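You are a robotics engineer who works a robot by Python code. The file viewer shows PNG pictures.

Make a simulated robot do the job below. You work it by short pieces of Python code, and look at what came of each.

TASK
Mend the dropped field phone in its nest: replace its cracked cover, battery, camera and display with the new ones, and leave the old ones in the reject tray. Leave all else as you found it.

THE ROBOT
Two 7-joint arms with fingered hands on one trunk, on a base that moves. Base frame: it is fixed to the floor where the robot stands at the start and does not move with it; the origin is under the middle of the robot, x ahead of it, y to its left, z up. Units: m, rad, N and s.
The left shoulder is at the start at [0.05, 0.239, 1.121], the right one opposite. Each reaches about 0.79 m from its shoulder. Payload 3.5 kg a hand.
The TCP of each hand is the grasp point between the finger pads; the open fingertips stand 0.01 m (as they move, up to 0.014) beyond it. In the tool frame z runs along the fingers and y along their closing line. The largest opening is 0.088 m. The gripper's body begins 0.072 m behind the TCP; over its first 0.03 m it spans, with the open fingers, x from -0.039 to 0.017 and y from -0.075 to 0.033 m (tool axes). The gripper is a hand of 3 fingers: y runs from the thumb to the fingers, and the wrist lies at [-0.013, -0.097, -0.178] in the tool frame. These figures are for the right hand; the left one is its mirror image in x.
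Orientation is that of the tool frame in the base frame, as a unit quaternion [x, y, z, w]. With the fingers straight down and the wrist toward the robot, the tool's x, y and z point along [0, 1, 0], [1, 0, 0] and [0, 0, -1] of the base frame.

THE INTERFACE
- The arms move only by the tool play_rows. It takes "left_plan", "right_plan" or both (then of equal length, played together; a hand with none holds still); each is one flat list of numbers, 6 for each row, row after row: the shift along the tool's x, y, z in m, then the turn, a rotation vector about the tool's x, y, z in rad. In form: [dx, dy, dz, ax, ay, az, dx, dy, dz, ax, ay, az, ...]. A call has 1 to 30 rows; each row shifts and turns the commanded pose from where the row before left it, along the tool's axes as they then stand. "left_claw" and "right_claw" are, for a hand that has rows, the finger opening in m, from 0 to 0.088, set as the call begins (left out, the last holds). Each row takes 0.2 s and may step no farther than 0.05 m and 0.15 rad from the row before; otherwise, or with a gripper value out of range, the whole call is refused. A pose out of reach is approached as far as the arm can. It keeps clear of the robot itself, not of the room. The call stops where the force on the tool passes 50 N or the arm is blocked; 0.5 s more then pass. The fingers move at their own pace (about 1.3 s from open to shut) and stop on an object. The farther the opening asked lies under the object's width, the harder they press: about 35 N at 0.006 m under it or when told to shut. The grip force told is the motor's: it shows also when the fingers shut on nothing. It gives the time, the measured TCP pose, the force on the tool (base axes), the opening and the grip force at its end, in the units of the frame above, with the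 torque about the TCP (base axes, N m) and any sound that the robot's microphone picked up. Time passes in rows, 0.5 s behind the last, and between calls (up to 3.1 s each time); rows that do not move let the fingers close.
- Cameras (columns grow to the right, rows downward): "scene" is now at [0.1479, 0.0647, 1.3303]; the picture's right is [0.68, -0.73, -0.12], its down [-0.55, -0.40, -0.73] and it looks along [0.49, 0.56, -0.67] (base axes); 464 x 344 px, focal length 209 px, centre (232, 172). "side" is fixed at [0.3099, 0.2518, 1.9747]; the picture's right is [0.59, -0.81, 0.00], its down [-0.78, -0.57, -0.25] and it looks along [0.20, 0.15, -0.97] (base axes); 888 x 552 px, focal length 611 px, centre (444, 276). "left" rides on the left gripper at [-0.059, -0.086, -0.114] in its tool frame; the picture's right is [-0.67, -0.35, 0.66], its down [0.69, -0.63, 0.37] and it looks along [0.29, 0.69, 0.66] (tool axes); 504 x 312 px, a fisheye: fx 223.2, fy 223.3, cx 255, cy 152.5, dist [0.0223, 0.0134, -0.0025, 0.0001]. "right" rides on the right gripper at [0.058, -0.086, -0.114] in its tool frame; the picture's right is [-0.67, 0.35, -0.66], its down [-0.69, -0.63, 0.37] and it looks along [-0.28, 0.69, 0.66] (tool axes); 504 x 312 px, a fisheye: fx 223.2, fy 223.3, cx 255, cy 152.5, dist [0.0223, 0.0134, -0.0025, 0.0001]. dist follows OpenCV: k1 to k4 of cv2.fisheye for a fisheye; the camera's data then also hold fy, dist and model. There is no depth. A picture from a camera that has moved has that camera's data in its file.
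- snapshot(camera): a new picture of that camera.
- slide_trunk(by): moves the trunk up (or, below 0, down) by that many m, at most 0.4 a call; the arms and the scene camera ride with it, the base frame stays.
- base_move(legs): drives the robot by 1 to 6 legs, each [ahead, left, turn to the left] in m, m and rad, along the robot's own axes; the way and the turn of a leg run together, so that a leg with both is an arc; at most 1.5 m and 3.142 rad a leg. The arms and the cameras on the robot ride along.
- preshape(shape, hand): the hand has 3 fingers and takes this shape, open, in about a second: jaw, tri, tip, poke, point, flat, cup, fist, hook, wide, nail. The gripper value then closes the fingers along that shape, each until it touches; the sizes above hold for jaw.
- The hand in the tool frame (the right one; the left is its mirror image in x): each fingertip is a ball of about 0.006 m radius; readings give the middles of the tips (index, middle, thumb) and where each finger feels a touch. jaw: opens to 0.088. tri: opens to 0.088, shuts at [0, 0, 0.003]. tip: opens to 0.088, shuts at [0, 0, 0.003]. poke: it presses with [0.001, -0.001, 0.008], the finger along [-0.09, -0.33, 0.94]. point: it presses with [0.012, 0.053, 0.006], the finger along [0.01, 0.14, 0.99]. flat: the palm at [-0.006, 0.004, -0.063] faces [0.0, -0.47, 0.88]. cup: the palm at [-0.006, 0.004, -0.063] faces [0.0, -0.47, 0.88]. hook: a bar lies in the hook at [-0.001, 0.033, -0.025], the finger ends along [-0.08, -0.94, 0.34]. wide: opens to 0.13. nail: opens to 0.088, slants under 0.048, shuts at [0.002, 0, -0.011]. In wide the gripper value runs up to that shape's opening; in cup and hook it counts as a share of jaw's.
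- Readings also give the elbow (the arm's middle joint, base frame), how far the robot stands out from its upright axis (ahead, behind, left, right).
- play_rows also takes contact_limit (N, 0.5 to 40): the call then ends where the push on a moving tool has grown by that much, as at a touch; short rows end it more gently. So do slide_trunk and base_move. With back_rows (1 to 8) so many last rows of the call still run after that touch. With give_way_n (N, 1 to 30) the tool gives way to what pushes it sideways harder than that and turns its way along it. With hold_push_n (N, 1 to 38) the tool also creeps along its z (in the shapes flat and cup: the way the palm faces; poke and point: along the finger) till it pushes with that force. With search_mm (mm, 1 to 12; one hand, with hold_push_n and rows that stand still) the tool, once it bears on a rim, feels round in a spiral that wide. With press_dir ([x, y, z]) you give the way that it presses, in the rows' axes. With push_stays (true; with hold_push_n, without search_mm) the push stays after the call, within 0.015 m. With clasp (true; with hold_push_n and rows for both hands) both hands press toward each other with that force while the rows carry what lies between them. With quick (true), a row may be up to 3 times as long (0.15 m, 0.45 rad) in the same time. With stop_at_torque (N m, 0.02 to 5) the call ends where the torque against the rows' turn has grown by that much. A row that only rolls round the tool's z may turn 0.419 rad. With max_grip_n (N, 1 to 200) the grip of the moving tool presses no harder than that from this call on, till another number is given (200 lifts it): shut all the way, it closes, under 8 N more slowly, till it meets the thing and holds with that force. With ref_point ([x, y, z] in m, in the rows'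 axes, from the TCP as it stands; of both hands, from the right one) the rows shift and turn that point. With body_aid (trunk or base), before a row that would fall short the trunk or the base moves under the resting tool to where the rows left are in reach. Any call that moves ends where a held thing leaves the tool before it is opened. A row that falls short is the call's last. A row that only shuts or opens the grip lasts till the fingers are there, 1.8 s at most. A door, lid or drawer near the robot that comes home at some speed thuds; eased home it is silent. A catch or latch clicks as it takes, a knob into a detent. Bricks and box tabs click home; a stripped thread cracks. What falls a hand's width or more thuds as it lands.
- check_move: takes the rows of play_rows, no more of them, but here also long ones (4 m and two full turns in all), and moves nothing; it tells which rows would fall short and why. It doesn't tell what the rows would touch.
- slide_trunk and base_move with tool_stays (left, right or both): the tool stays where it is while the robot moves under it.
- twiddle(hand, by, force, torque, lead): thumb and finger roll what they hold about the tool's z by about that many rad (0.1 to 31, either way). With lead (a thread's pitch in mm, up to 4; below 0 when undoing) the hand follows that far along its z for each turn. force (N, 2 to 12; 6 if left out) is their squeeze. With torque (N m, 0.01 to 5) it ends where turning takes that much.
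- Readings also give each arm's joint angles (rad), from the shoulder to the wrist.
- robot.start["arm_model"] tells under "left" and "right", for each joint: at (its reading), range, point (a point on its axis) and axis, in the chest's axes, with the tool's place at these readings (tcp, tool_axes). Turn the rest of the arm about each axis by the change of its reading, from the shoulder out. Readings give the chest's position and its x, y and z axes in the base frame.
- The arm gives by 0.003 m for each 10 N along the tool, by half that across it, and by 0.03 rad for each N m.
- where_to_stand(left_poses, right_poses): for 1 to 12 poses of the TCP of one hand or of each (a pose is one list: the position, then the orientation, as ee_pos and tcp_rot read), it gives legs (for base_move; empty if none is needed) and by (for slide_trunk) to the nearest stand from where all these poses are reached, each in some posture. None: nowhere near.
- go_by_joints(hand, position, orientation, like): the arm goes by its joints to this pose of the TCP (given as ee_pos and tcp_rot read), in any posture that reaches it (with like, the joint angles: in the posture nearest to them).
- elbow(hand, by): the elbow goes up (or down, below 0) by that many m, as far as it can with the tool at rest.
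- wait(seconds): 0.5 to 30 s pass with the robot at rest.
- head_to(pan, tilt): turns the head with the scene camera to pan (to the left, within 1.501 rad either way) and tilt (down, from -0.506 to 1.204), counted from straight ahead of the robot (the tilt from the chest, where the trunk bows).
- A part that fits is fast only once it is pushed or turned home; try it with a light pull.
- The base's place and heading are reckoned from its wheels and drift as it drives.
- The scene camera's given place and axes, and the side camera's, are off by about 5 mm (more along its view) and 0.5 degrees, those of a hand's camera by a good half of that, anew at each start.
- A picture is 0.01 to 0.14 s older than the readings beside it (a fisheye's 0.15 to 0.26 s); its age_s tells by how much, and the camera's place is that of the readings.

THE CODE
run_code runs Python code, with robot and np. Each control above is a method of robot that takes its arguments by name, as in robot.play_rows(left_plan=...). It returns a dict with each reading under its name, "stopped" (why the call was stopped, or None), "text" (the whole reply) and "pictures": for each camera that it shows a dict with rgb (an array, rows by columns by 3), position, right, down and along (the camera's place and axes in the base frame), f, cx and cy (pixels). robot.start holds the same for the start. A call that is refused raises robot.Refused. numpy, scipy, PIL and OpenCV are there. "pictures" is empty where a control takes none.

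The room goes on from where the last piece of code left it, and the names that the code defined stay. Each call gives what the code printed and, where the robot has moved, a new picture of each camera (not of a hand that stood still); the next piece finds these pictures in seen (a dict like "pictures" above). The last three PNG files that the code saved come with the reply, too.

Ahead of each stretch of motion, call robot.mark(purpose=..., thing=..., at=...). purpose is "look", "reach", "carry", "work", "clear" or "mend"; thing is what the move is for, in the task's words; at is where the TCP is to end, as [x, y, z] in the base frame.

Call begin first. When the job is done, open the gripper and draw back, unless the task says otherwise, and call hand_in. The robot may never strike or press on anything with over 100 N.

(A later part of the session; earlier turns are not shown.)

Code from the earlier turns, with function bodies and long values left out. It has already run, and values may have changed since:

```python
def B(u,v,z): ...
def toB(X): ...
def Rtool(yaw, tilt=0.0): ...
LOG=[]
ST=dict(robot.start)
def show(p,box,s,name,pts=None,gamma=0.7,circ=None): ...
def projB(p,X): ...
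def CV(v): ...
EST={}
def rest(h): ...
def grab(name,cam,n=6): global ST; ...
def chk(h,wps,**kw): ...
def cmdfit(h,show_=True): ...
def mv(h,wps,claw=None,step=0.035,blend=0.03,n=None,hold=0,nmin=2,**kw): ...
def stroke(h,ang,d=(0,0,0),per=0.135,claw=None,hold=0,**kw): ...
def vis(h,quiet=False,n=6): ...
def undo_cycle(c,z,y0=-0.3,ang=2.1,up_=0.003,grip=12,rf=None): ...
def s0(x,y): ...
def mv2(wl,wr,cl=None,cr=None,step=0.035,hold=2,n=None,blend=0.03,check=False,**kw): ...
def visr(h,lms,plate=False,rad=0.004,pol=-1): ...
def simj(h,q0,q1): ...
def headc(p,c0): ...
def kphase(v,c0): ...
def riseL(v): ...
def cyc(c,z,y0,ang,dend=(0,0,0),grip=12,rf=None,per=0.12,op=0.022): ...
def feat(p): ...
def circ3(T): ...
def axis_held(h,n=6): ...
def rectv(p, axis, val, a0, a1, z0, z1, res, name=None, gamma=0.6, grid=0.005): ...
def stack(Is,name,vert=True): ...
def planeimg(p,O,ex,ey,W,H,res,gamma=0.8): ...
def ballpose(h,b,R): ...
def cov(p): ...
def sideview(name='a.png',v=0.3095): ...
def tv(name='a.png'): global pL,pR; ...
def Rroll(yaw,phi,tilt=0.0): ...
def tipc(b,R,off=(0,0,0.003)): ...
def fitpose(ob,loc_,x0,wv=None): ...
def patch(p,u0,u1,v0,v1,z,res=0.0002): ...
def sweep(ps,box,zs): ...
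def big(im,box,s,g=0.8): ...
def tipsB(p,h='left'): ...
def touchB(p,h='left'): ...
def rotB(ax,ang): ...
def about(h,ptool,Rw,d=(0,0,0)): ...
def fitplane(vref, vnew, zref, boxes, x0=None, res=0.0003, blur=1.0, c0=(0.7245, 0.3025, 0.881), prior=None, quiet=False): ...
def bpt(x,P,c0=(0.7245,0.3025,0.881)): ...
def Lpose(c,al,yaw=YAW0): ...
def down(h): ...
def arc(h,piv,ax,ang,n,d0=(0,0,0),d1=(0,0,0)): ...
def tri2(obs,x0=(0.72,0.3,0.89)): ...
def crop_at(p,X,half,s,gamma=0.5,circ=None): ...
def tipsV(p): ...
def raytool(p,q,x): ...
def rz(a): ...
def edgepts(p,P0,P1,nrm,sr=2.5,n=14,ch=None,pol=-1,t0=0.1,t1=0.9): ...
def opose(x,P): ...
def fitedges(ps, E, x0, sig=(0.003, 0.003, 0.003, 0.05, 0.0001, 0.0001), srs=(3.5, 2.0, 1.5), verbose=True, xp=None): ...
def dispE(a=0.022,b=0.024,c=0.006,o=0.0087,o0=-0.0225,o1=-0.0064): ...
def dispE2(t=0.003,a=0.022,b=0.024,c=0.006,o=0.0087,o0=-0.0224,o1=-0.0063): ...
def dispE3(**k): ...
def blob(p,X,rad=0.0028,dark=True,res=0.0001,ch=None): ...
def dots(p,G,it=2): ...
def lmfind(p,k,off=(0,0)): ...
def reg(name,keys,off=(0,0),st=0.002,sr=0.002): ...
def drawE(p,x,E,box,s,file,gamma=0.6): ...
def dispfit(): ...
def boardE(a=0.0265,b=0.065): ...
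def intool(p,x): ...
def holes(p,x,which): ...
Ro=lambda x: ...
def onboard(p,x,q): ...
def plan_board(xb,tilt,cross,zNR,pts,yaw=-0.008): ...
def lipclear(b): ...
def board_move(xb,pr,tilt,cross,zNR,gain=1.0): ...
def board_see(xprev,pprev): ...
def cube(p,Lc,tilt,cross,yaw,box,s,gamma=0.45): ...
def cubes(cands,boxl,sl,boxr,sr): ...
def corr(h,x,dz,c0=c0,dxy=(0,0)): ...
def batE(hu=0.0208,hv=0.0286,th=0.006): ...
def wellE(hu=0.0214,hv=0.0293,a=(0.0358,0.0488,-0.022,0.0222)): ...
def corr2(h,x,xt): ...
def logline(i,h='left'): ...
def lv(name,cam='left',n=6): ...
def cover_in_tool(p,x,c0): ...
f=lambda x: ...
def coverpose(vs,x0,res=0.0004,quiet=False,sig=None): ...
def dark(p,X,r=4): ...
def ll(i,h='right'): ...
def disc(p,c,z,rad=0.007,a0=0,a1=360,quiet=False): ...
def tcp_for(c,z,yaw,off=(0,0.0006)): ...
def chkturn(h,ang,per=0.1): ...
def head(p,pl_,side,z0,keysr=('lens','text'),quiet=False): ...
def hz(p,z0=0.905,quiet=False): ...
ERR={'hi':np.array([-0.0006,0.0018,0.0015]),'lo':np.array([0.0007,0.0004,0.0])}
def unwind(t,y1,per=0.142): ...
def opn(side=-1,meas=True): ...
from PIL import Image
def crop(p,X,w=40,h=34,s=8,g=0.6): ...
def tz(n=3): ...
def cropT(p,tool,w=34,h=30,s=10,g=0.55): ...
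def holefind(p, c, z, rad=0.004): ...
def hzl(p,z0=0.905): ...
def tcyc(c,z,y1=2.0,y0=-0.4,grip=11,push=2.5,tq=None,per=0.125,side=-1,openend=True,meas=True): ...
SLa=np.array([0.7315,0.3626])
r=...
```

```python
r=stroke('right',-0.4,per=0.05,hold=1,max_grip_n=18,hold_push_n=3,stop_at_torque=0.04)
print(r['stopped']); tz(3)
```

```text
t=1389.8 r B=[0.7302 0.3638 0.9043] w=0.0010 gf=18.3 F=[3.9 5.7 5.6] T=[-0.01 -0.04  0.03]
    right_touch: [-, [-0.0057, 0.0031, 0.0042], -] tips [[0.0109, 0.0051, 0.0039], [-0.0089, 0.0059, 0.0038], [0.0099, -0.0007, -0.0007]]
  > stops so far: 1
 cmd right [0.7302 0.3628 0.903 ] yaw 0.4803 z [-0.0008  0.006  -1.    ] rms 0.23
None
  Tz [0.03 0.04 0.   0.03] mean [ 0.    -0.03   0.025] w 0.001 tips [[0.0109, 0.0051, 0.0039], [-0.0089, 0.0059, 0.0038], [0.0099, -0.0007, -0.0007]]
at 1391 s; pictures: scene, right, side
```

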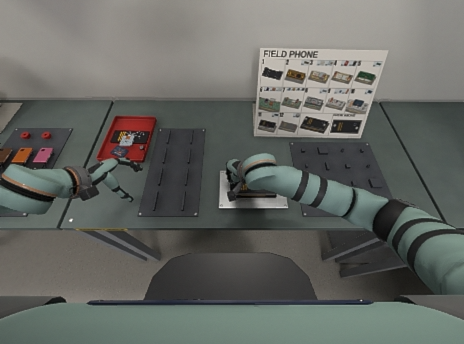

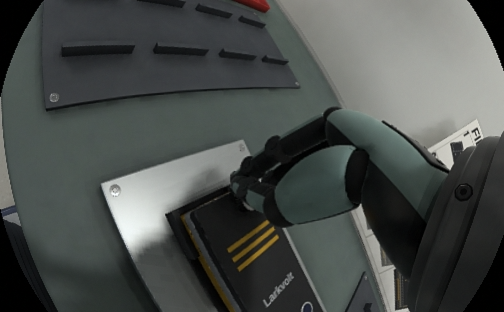

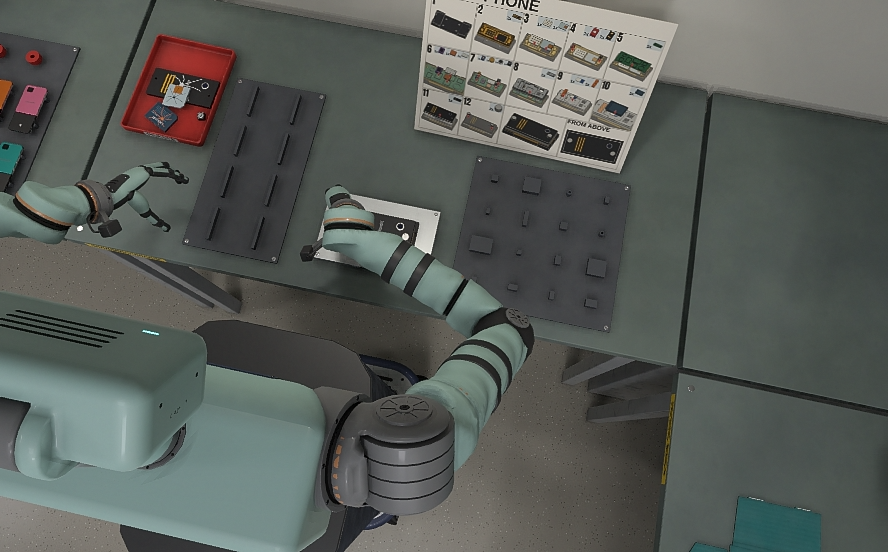

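```python
robot.mark(purpose='mend',thing='left cover screw',at=B(SLa[0],SLa[1],0.906).tolist())
p=opn(1,False); print(ST['right_fingertips'],ST['right_grip_width'])
hzl(p)
c=disc(p,SLa,0.9043,rad=0.0069)
cropT(p,[0,0.0006,0.005]).save('a.png')
```

```text
t=1392.7 r B=[0.7299 0.3628 0.9061] w=0.0220 gf=0.1 F=[-0.7  0.3 -0.3] T=[ 0.02 -0.01  0.  ]
  end TCP [0.732  0.364  0.9056] err [ 1.9  1.2 -0.6]
[[0.0077, 0.0164, 0.0029], [-0.0064, 0.0174, 0.0034], [0.0, -0.0194, 0.0032]] 0.022
Rv365 yaw 0.48 axis [0.7316 0.3617] head top z 0.9042 res [0.04 0.25]
disc [0.7316 0.3619] n 45 res 0.19 r 6.80 tool [-1.7 -1.3  1.3]
at 1393 s; pictures: scene, right, side, a.png
```

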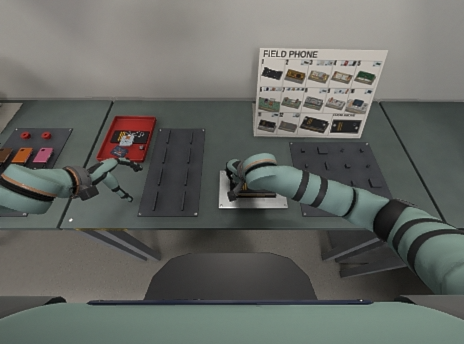

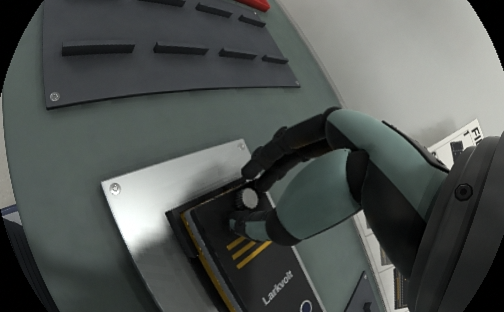

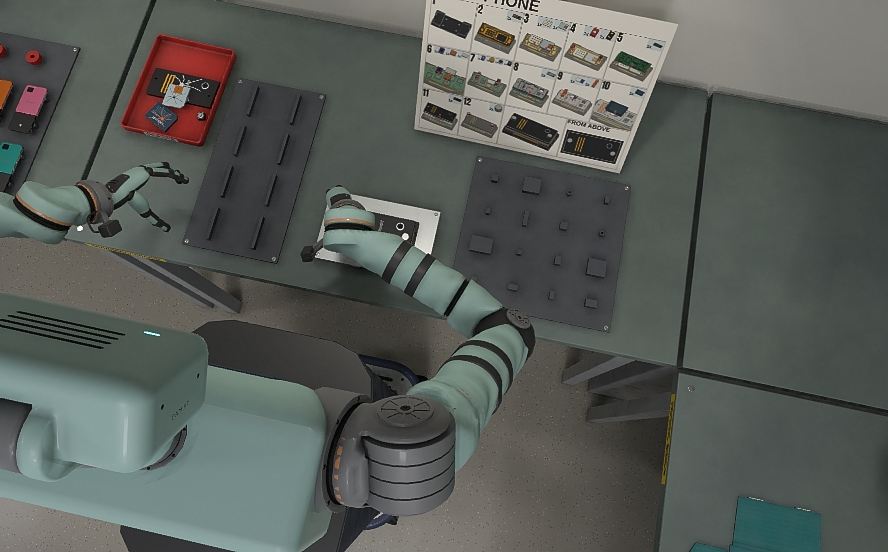

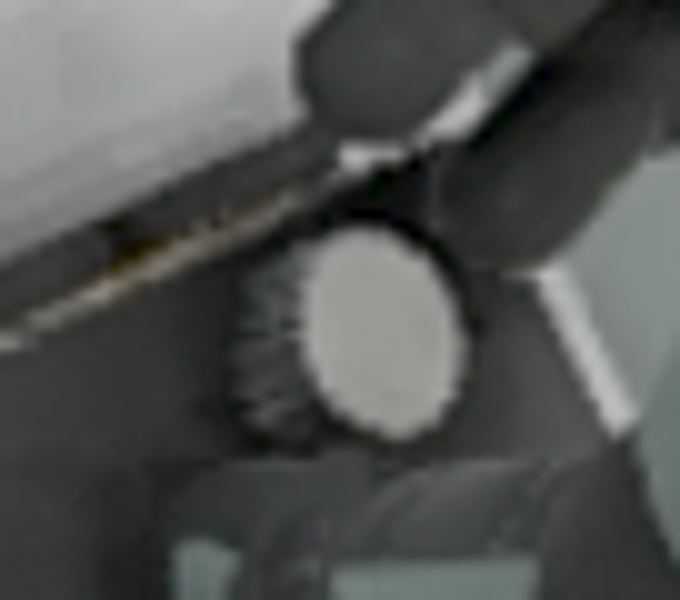

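```python
robot.mark(purpose='work',thing='left cover screw',at=B(SLa[0],SLa[1],0.905).tolist())
q,R=EST['right']; t=q+toB(R@np.array([-0.0016,-0.0017,0.0002]))
r=mv('right',(t,None),n=1,hold=3,claw=0.0,max_grip_n=8)
cmdfit('right',False)
p=vis('right'); c=disc(p,(0.7316,0.3619),0.9043,rad=0.0069)
tl=p['tR'].T@(B(c[0],c[1],0.9043)-p['tp'])
if np.abs(tl[:2]-[0,0.0005]).max()<0.0015:
    r=stroke('right',-0.8,per=0.06,hold=1,max_grip_n=18,hold_push_n=3,stop_at_torque=0.09)
    print(r['stopped']); tz(3)
```

```text
t=1394.0 r B=[0.7298 0.3599 0.9055] w=0.0074 gf=5.7 F=[0.6 0.3 0.5] T=[ 0.01 -0.05 -0.04] meanF=[0.9 0.5 0.8]
    right_touch: [[0.0053, 0.0061, 0.0041], [-0.004, 0.0062, 0.003], [0.0012, -0.0052, 0.0024]] tips [[0.0074, 0.0098, 0.0038], [-0.0077, 0.0087, 0.0037], [-0.0001, -0.0095, 0.0023]]
  > stops so far: 1
Rv366 n [22, 18, 0, 50] res [-0.02, -0.03, -0.03] dv [-0.01  0.6   0.71] [-0.8  0.5 -0.7] TCP [0.7302 0.3601 0.9064] yaw 0.4815 z [-0.0047  0.0058 -0.9999]
   err vs cmd [ 0.8 -0.6  0.2]
disc [0.7304 0.3617] n 42 res 0.45 r 6.65 tool [1.3 1.  2.1]
t=1397.9 r B=[0.7291 0.3581 0.9054] w=0.0052 gf=18.1 F=[-1.5 -2.6  1.9] T=[ 0.06 -0.02  0.08]
    right_touch: [[0.006, 0.0102, 0.0049], [-0.004, 0.0022, 0.0031], [0.0009, -0.004, 0.0022]] tips [[0.0077, 0.0118, 0.0037], [-0.0081, 0.0001, -0.0021], [-0.0001, -0.0067, 0.0021]]
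  > stops so far: 1
  > stopped in row 11 (right hand): the torque grew by the amount asked; the commanded pose is now the measured one
 cmd right [0.729  0.3596 0.9052] yaw -0.0566 z [-0.004   0.0081 -1.    ] rms 0.26
stopped in row 11 (right hand): the torque grew by the amount asked; the commanded pose is now the measured one
  Tz [ 0.08  0.06 -0.01 -0.02] mean [ 0.022 -0.018  0.028] w 0.0046 tips [[0.0107, 0.0101, 0.0038], [-0.0081, 0.0001, -0.0021], [0.0015, -0.0069, 0.001]]
at 1399 s; pictures: scene, right, side
```

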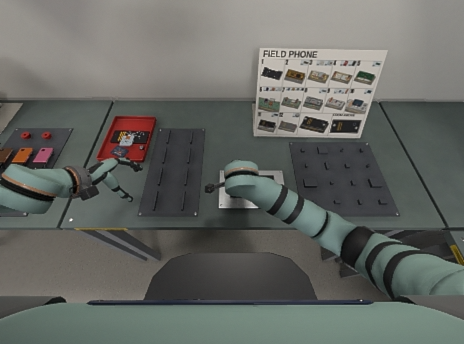

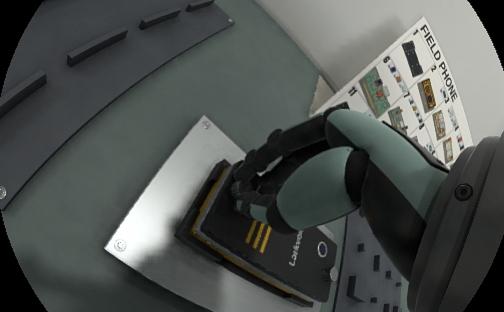

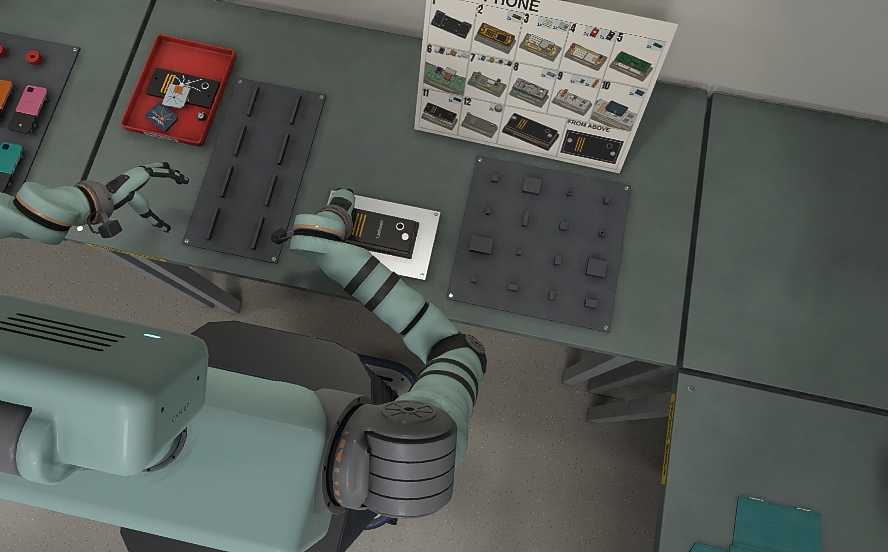

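```python
robot.mark(purpose='clear',thing='left cover screw',at=B(0.70,0.10,1.03).tolist())
p=opn(1,False); print(ST['right_fingertips'],ST['right_grip_width'])
for k in ['Rv22','Rv23','Rv24','Rv25']:
    pp=CV(k); pp['name']=k; c=disc(pp,(0.7315,0.3628),0.9043,rad=0.0069)
c=disc(p,(0.7315,0.3628),0.9043,rad=0.0069)
ims=[crop(pp,[0.7315,0.3628,0.9],w=50,h=40,s=6,g=0.55) for pp in [CV('Rv24'),p]]
W=Image.new('RGB',(sum(i.width for i in ims),ims[0].height)); x=0
for i in ims: W.paste(i,(x,0)); x+=i.width
W.save('a.png')
q,R=EST['right']
wr=[(q+np.array([0,0,0.04]),None),(np.array([0.68,0.08,1.03]),Rtool(0.1))]
chk('right',wr)
```

```text
t=1401.6 r B=[0.7291 0.3579 0.9058] w=0.0233 gf=0.0 F=[ 0.5  0.1 -0.4] T=[0.01 0.01 0.01]
  end TCP [0.73   0.3587 0.9054] err [ 1.  -0.8 -1. ]
[[0.0079, 0.017, 0.0034], [-0.0068, 0.017, 0.0027], [0.0006, -0.017, 0.0021]] 0.0233
disc [0.7311 0.3631] n 42 res 0.29 r 6.61 tool [-3.2 -1.  10.6]
disc [0.7312 0.3634] n 45 res 0.40 r 6.50 tool [-1.2 -1.7 10.2]
disc [0.7311 0.363 ] n 45 res 0.11 r 6.89 tool [ 0.2 -1.   1.1]
disc [0.7297 0.3638] n 32 res 0.61 r 6.68 tool [ 2.2 -2.7 -0.1]
disc [0.7318 0.3628] n 45 res 0.20 r 6.81 tool [4.2 1.5 1.1]
every row is in reach
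right fingertips at the last pose, as now bent (base frame): [[0.598, 0.367, 1.027], [0.606, 0.354, 1.027], [0.572, 0.344, 1.028]]
at 1402 s; pictures: scene, right, side, a.png
```

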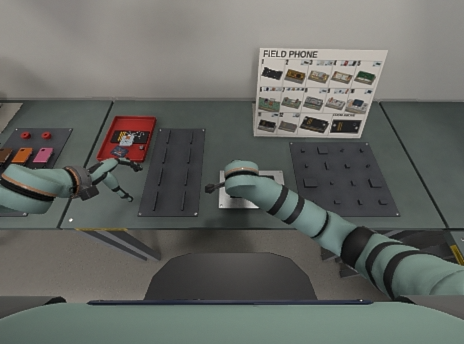

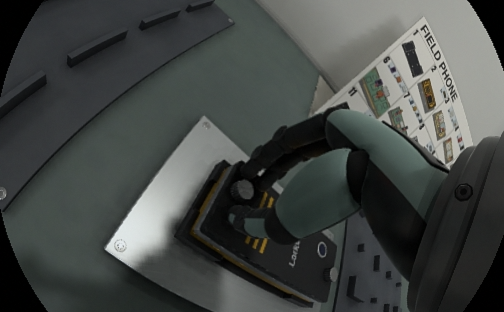

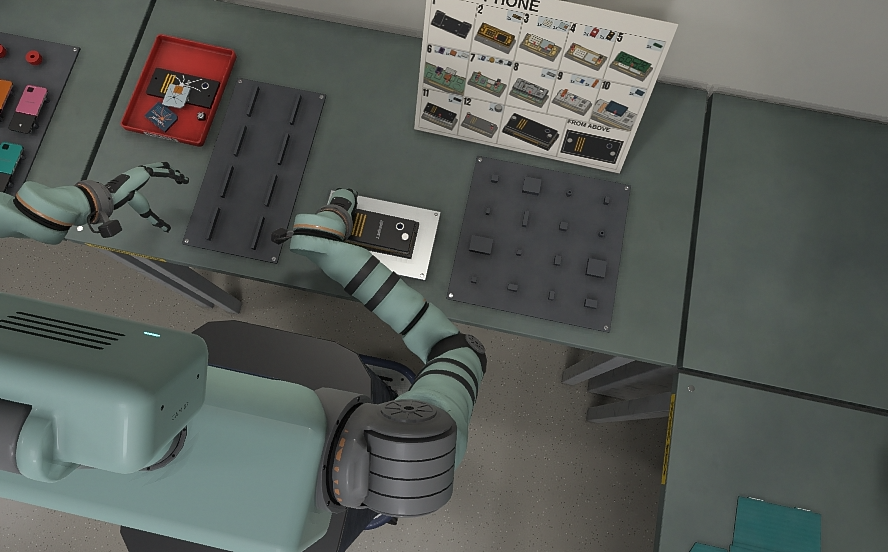

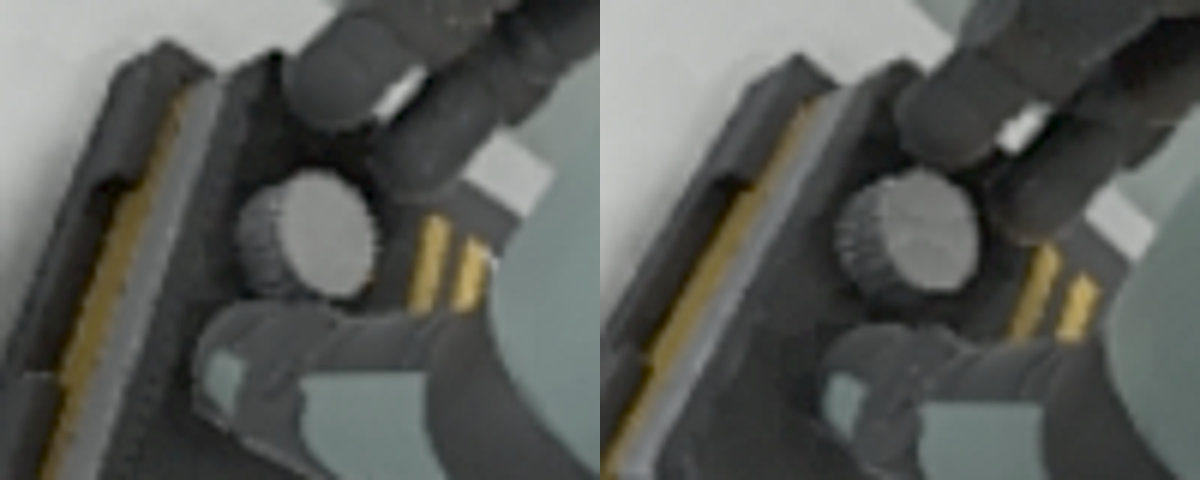

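```python
wr=[(q+np.array([0,0,0.045]),None),(np.array([0.66,0.08,1.03]),Rtool(0.1))]
robot.mark(purpose='clear',thing='field phone',at=B(0.66,0.08,1.03).tolist())
r=mv('right',wr,claw=0.06,hold=2)
grab('Sfin','side',8); ps=CV('Sfin')
show(ps,(300,170,460,300),7,'a.png',gamma=0.7)
show(ps,(105,20,255,160),7,'b.png',gamma=0.8)
pr=lv('Rfin','right'); qq=projB(pr,np.array([[0.7245,0.303,0.89]]))[0]; print(qq)
show(pr,(max(0,int(qq[0])-80),max(0,int(qq[1])-70),int(qq[0])+80,int(qq[1])+70),7,'c.png',gamma=0.7)
print([ (r_['time_s'],l) for r_ in LOG if r_['time_s']>1000 for l in r_['text'].split('\n') if 'heard' in l])
```

```text
t=1405.2 r B=[0.6606 0.0814 1.0311] w=0.0581 gf=0.2 F=[-0.8 -0.5  0.5] T=[-0.02 -0.05  0.01] meanF=[0.1 0.  0.1]
  > stops so far: 1
Rfin TCP [0.6602 0.081  1.031 ] yaw 0.0943 z [-0.0007 -0.0002 -1.    ]
[98.1932 61.4339]
[(1002.0, 'heard: snap'), (1052.3, 'heard: snap')]
at 1405 s; pictures: scene, right, side, a.png, b.png, c.png
```

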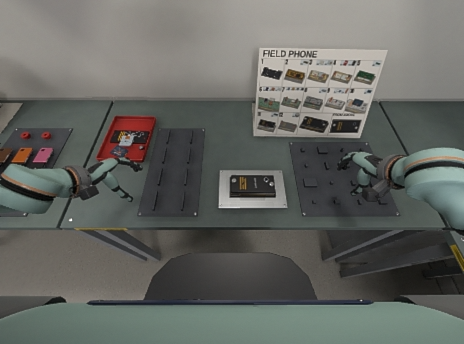

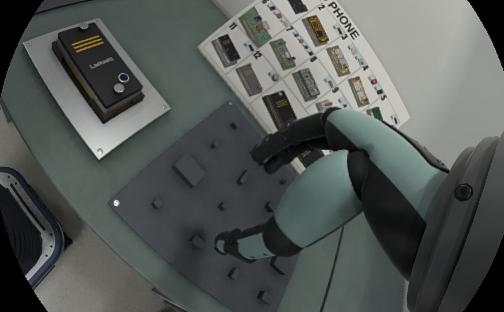

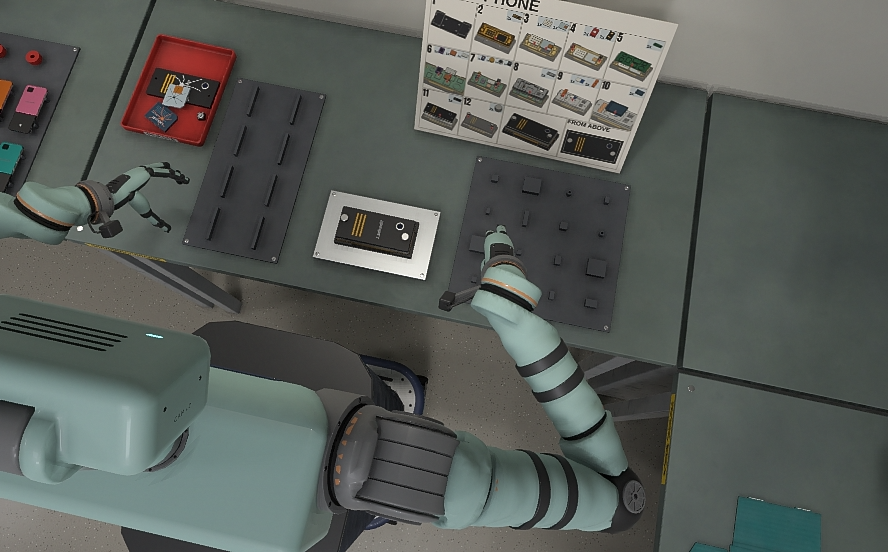

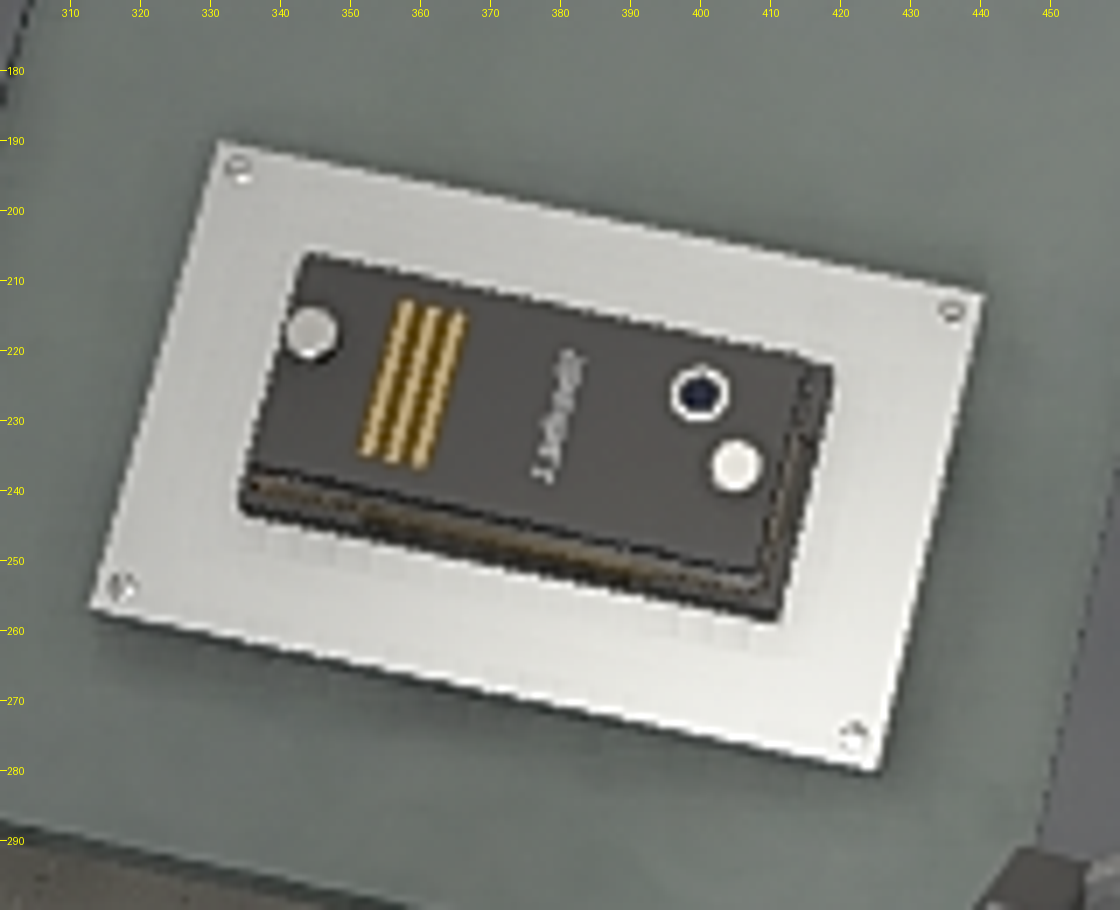

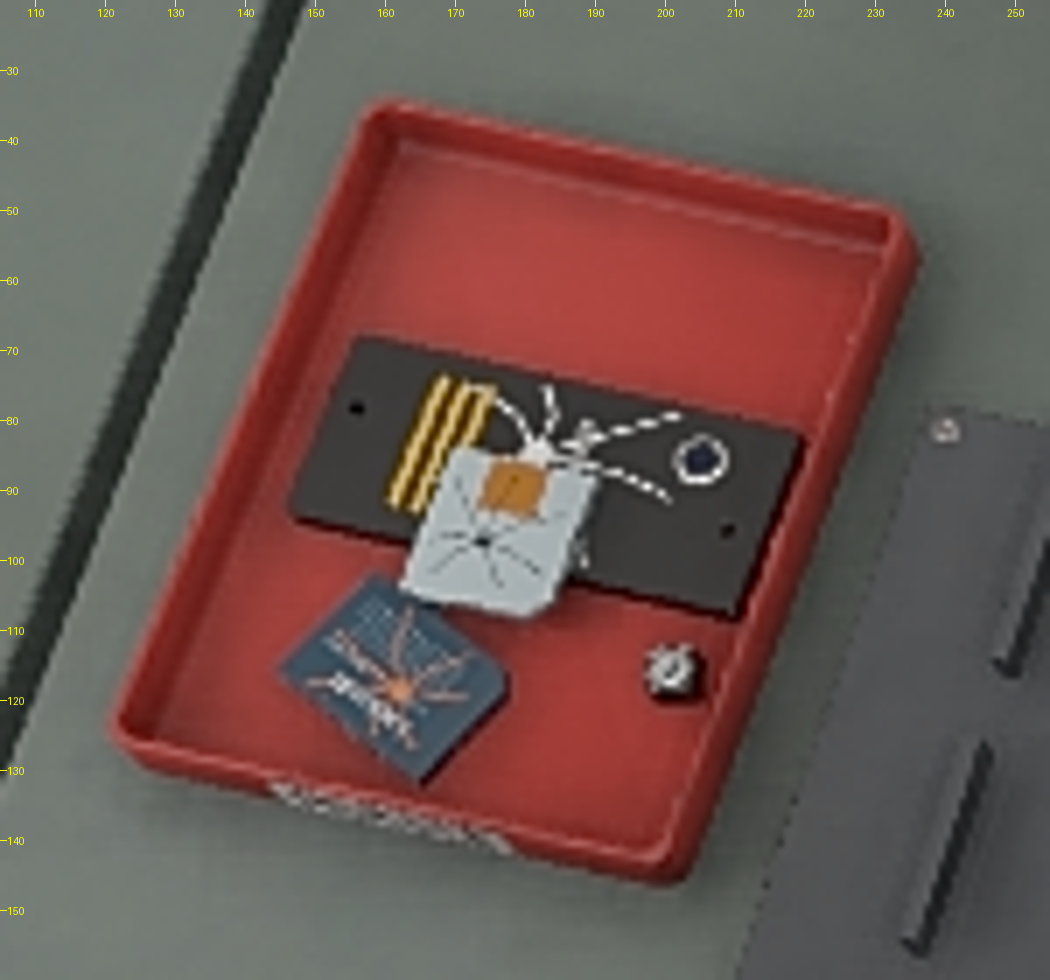

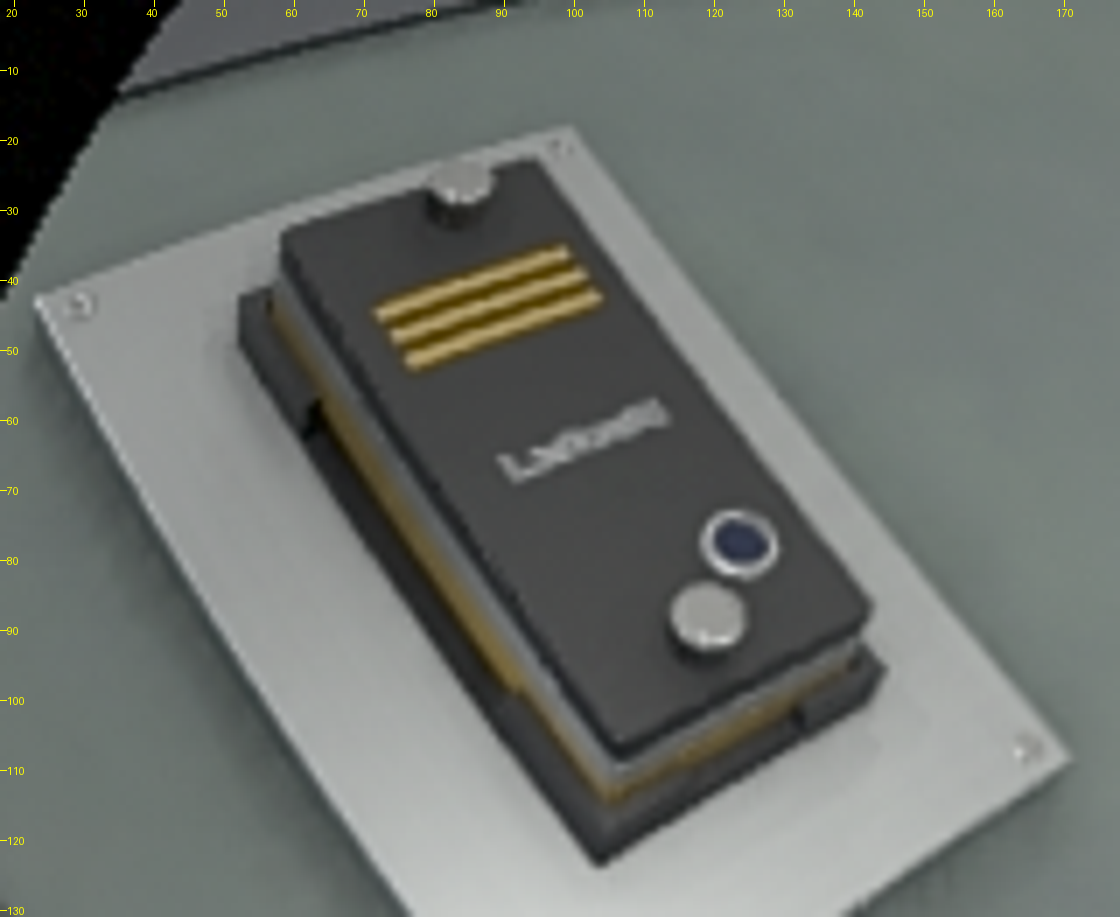

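```python
s0=robot.start['pictures']['side']['rgb'] if 'pictures' in robot.start else robot.start['side']['rgb']
a=Image.fromarray(s0).crop((0,0,700,350)).resize((1400,700),Image.BICUBIC); b=Image.fromarray(ps['rgb']).crop((0,0,700,350)).resize((1400,700),Image.BICUBIC)
a.save('a.png'); b.save('b.png')
print([ (r_['time_s'],l) for r_ in LOG for l in r_['text'].split('\n') if 'heard' in l])
```

```text
[(530.1, 'heard: pop, pop'), (594.7, 'heard: pop'), (599.7, 'heard: snap'), (662.0, 'heard: pop'), (693.5, 'heard: pop'), (949.2, 'heard: snap'), (973.6, 'heard: snap'), (992.1, 'heard: pop'), (994.7, 'heard: snap'), (1002.0, 'heard: snap'), (1052.3, 'heard: snap')]
at 1405 s; pictures: a.png, b.png
```

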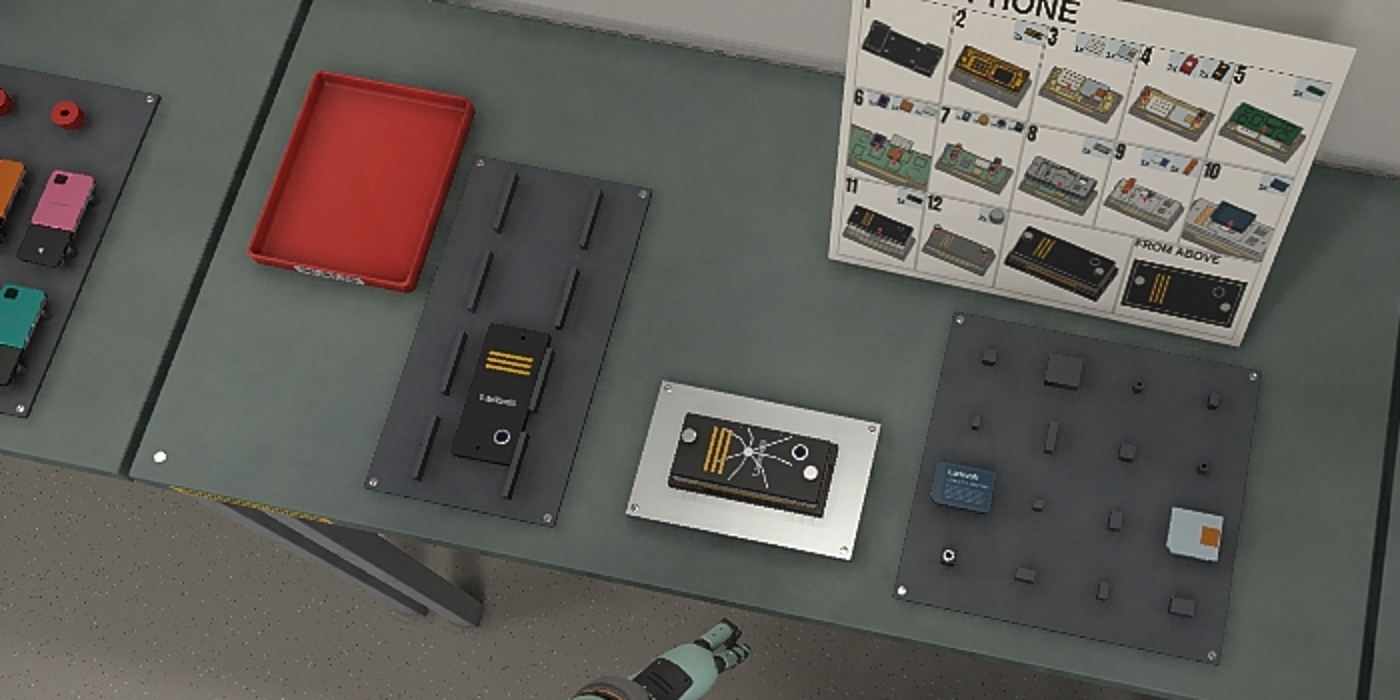

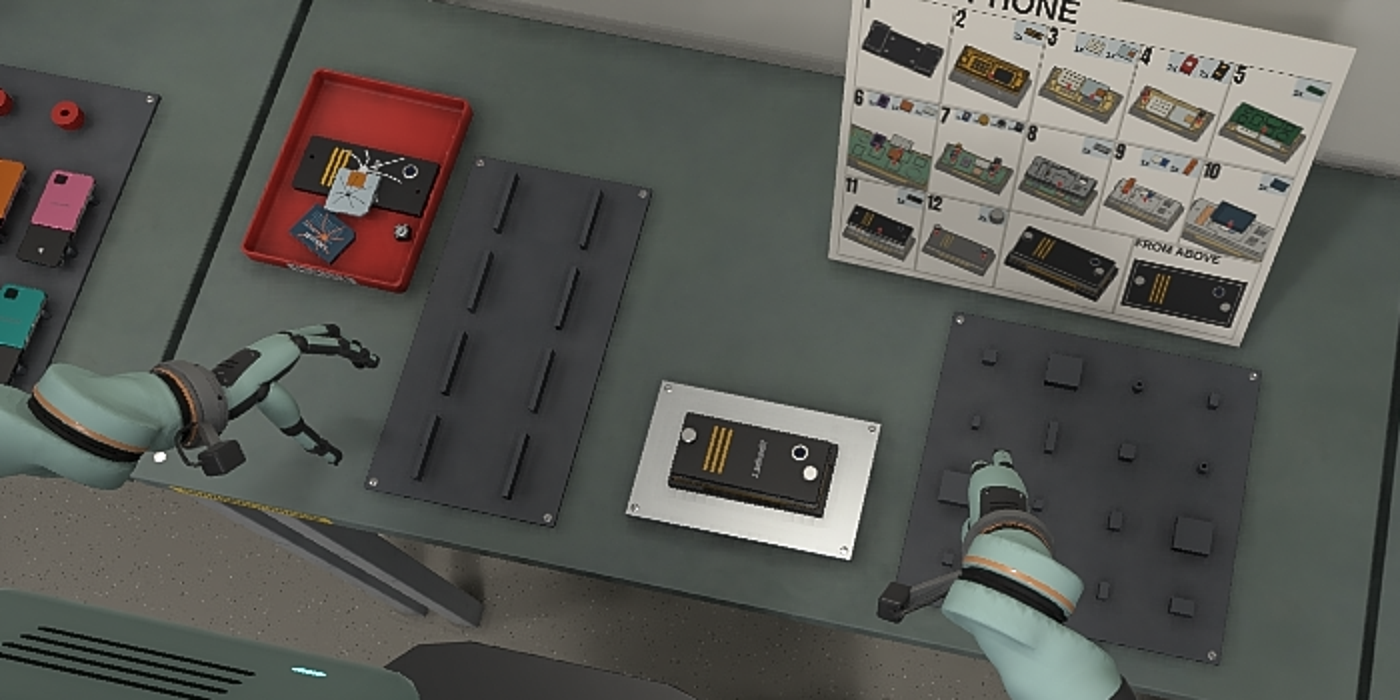

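Request:
hand_in()

```text
Handed in.
```

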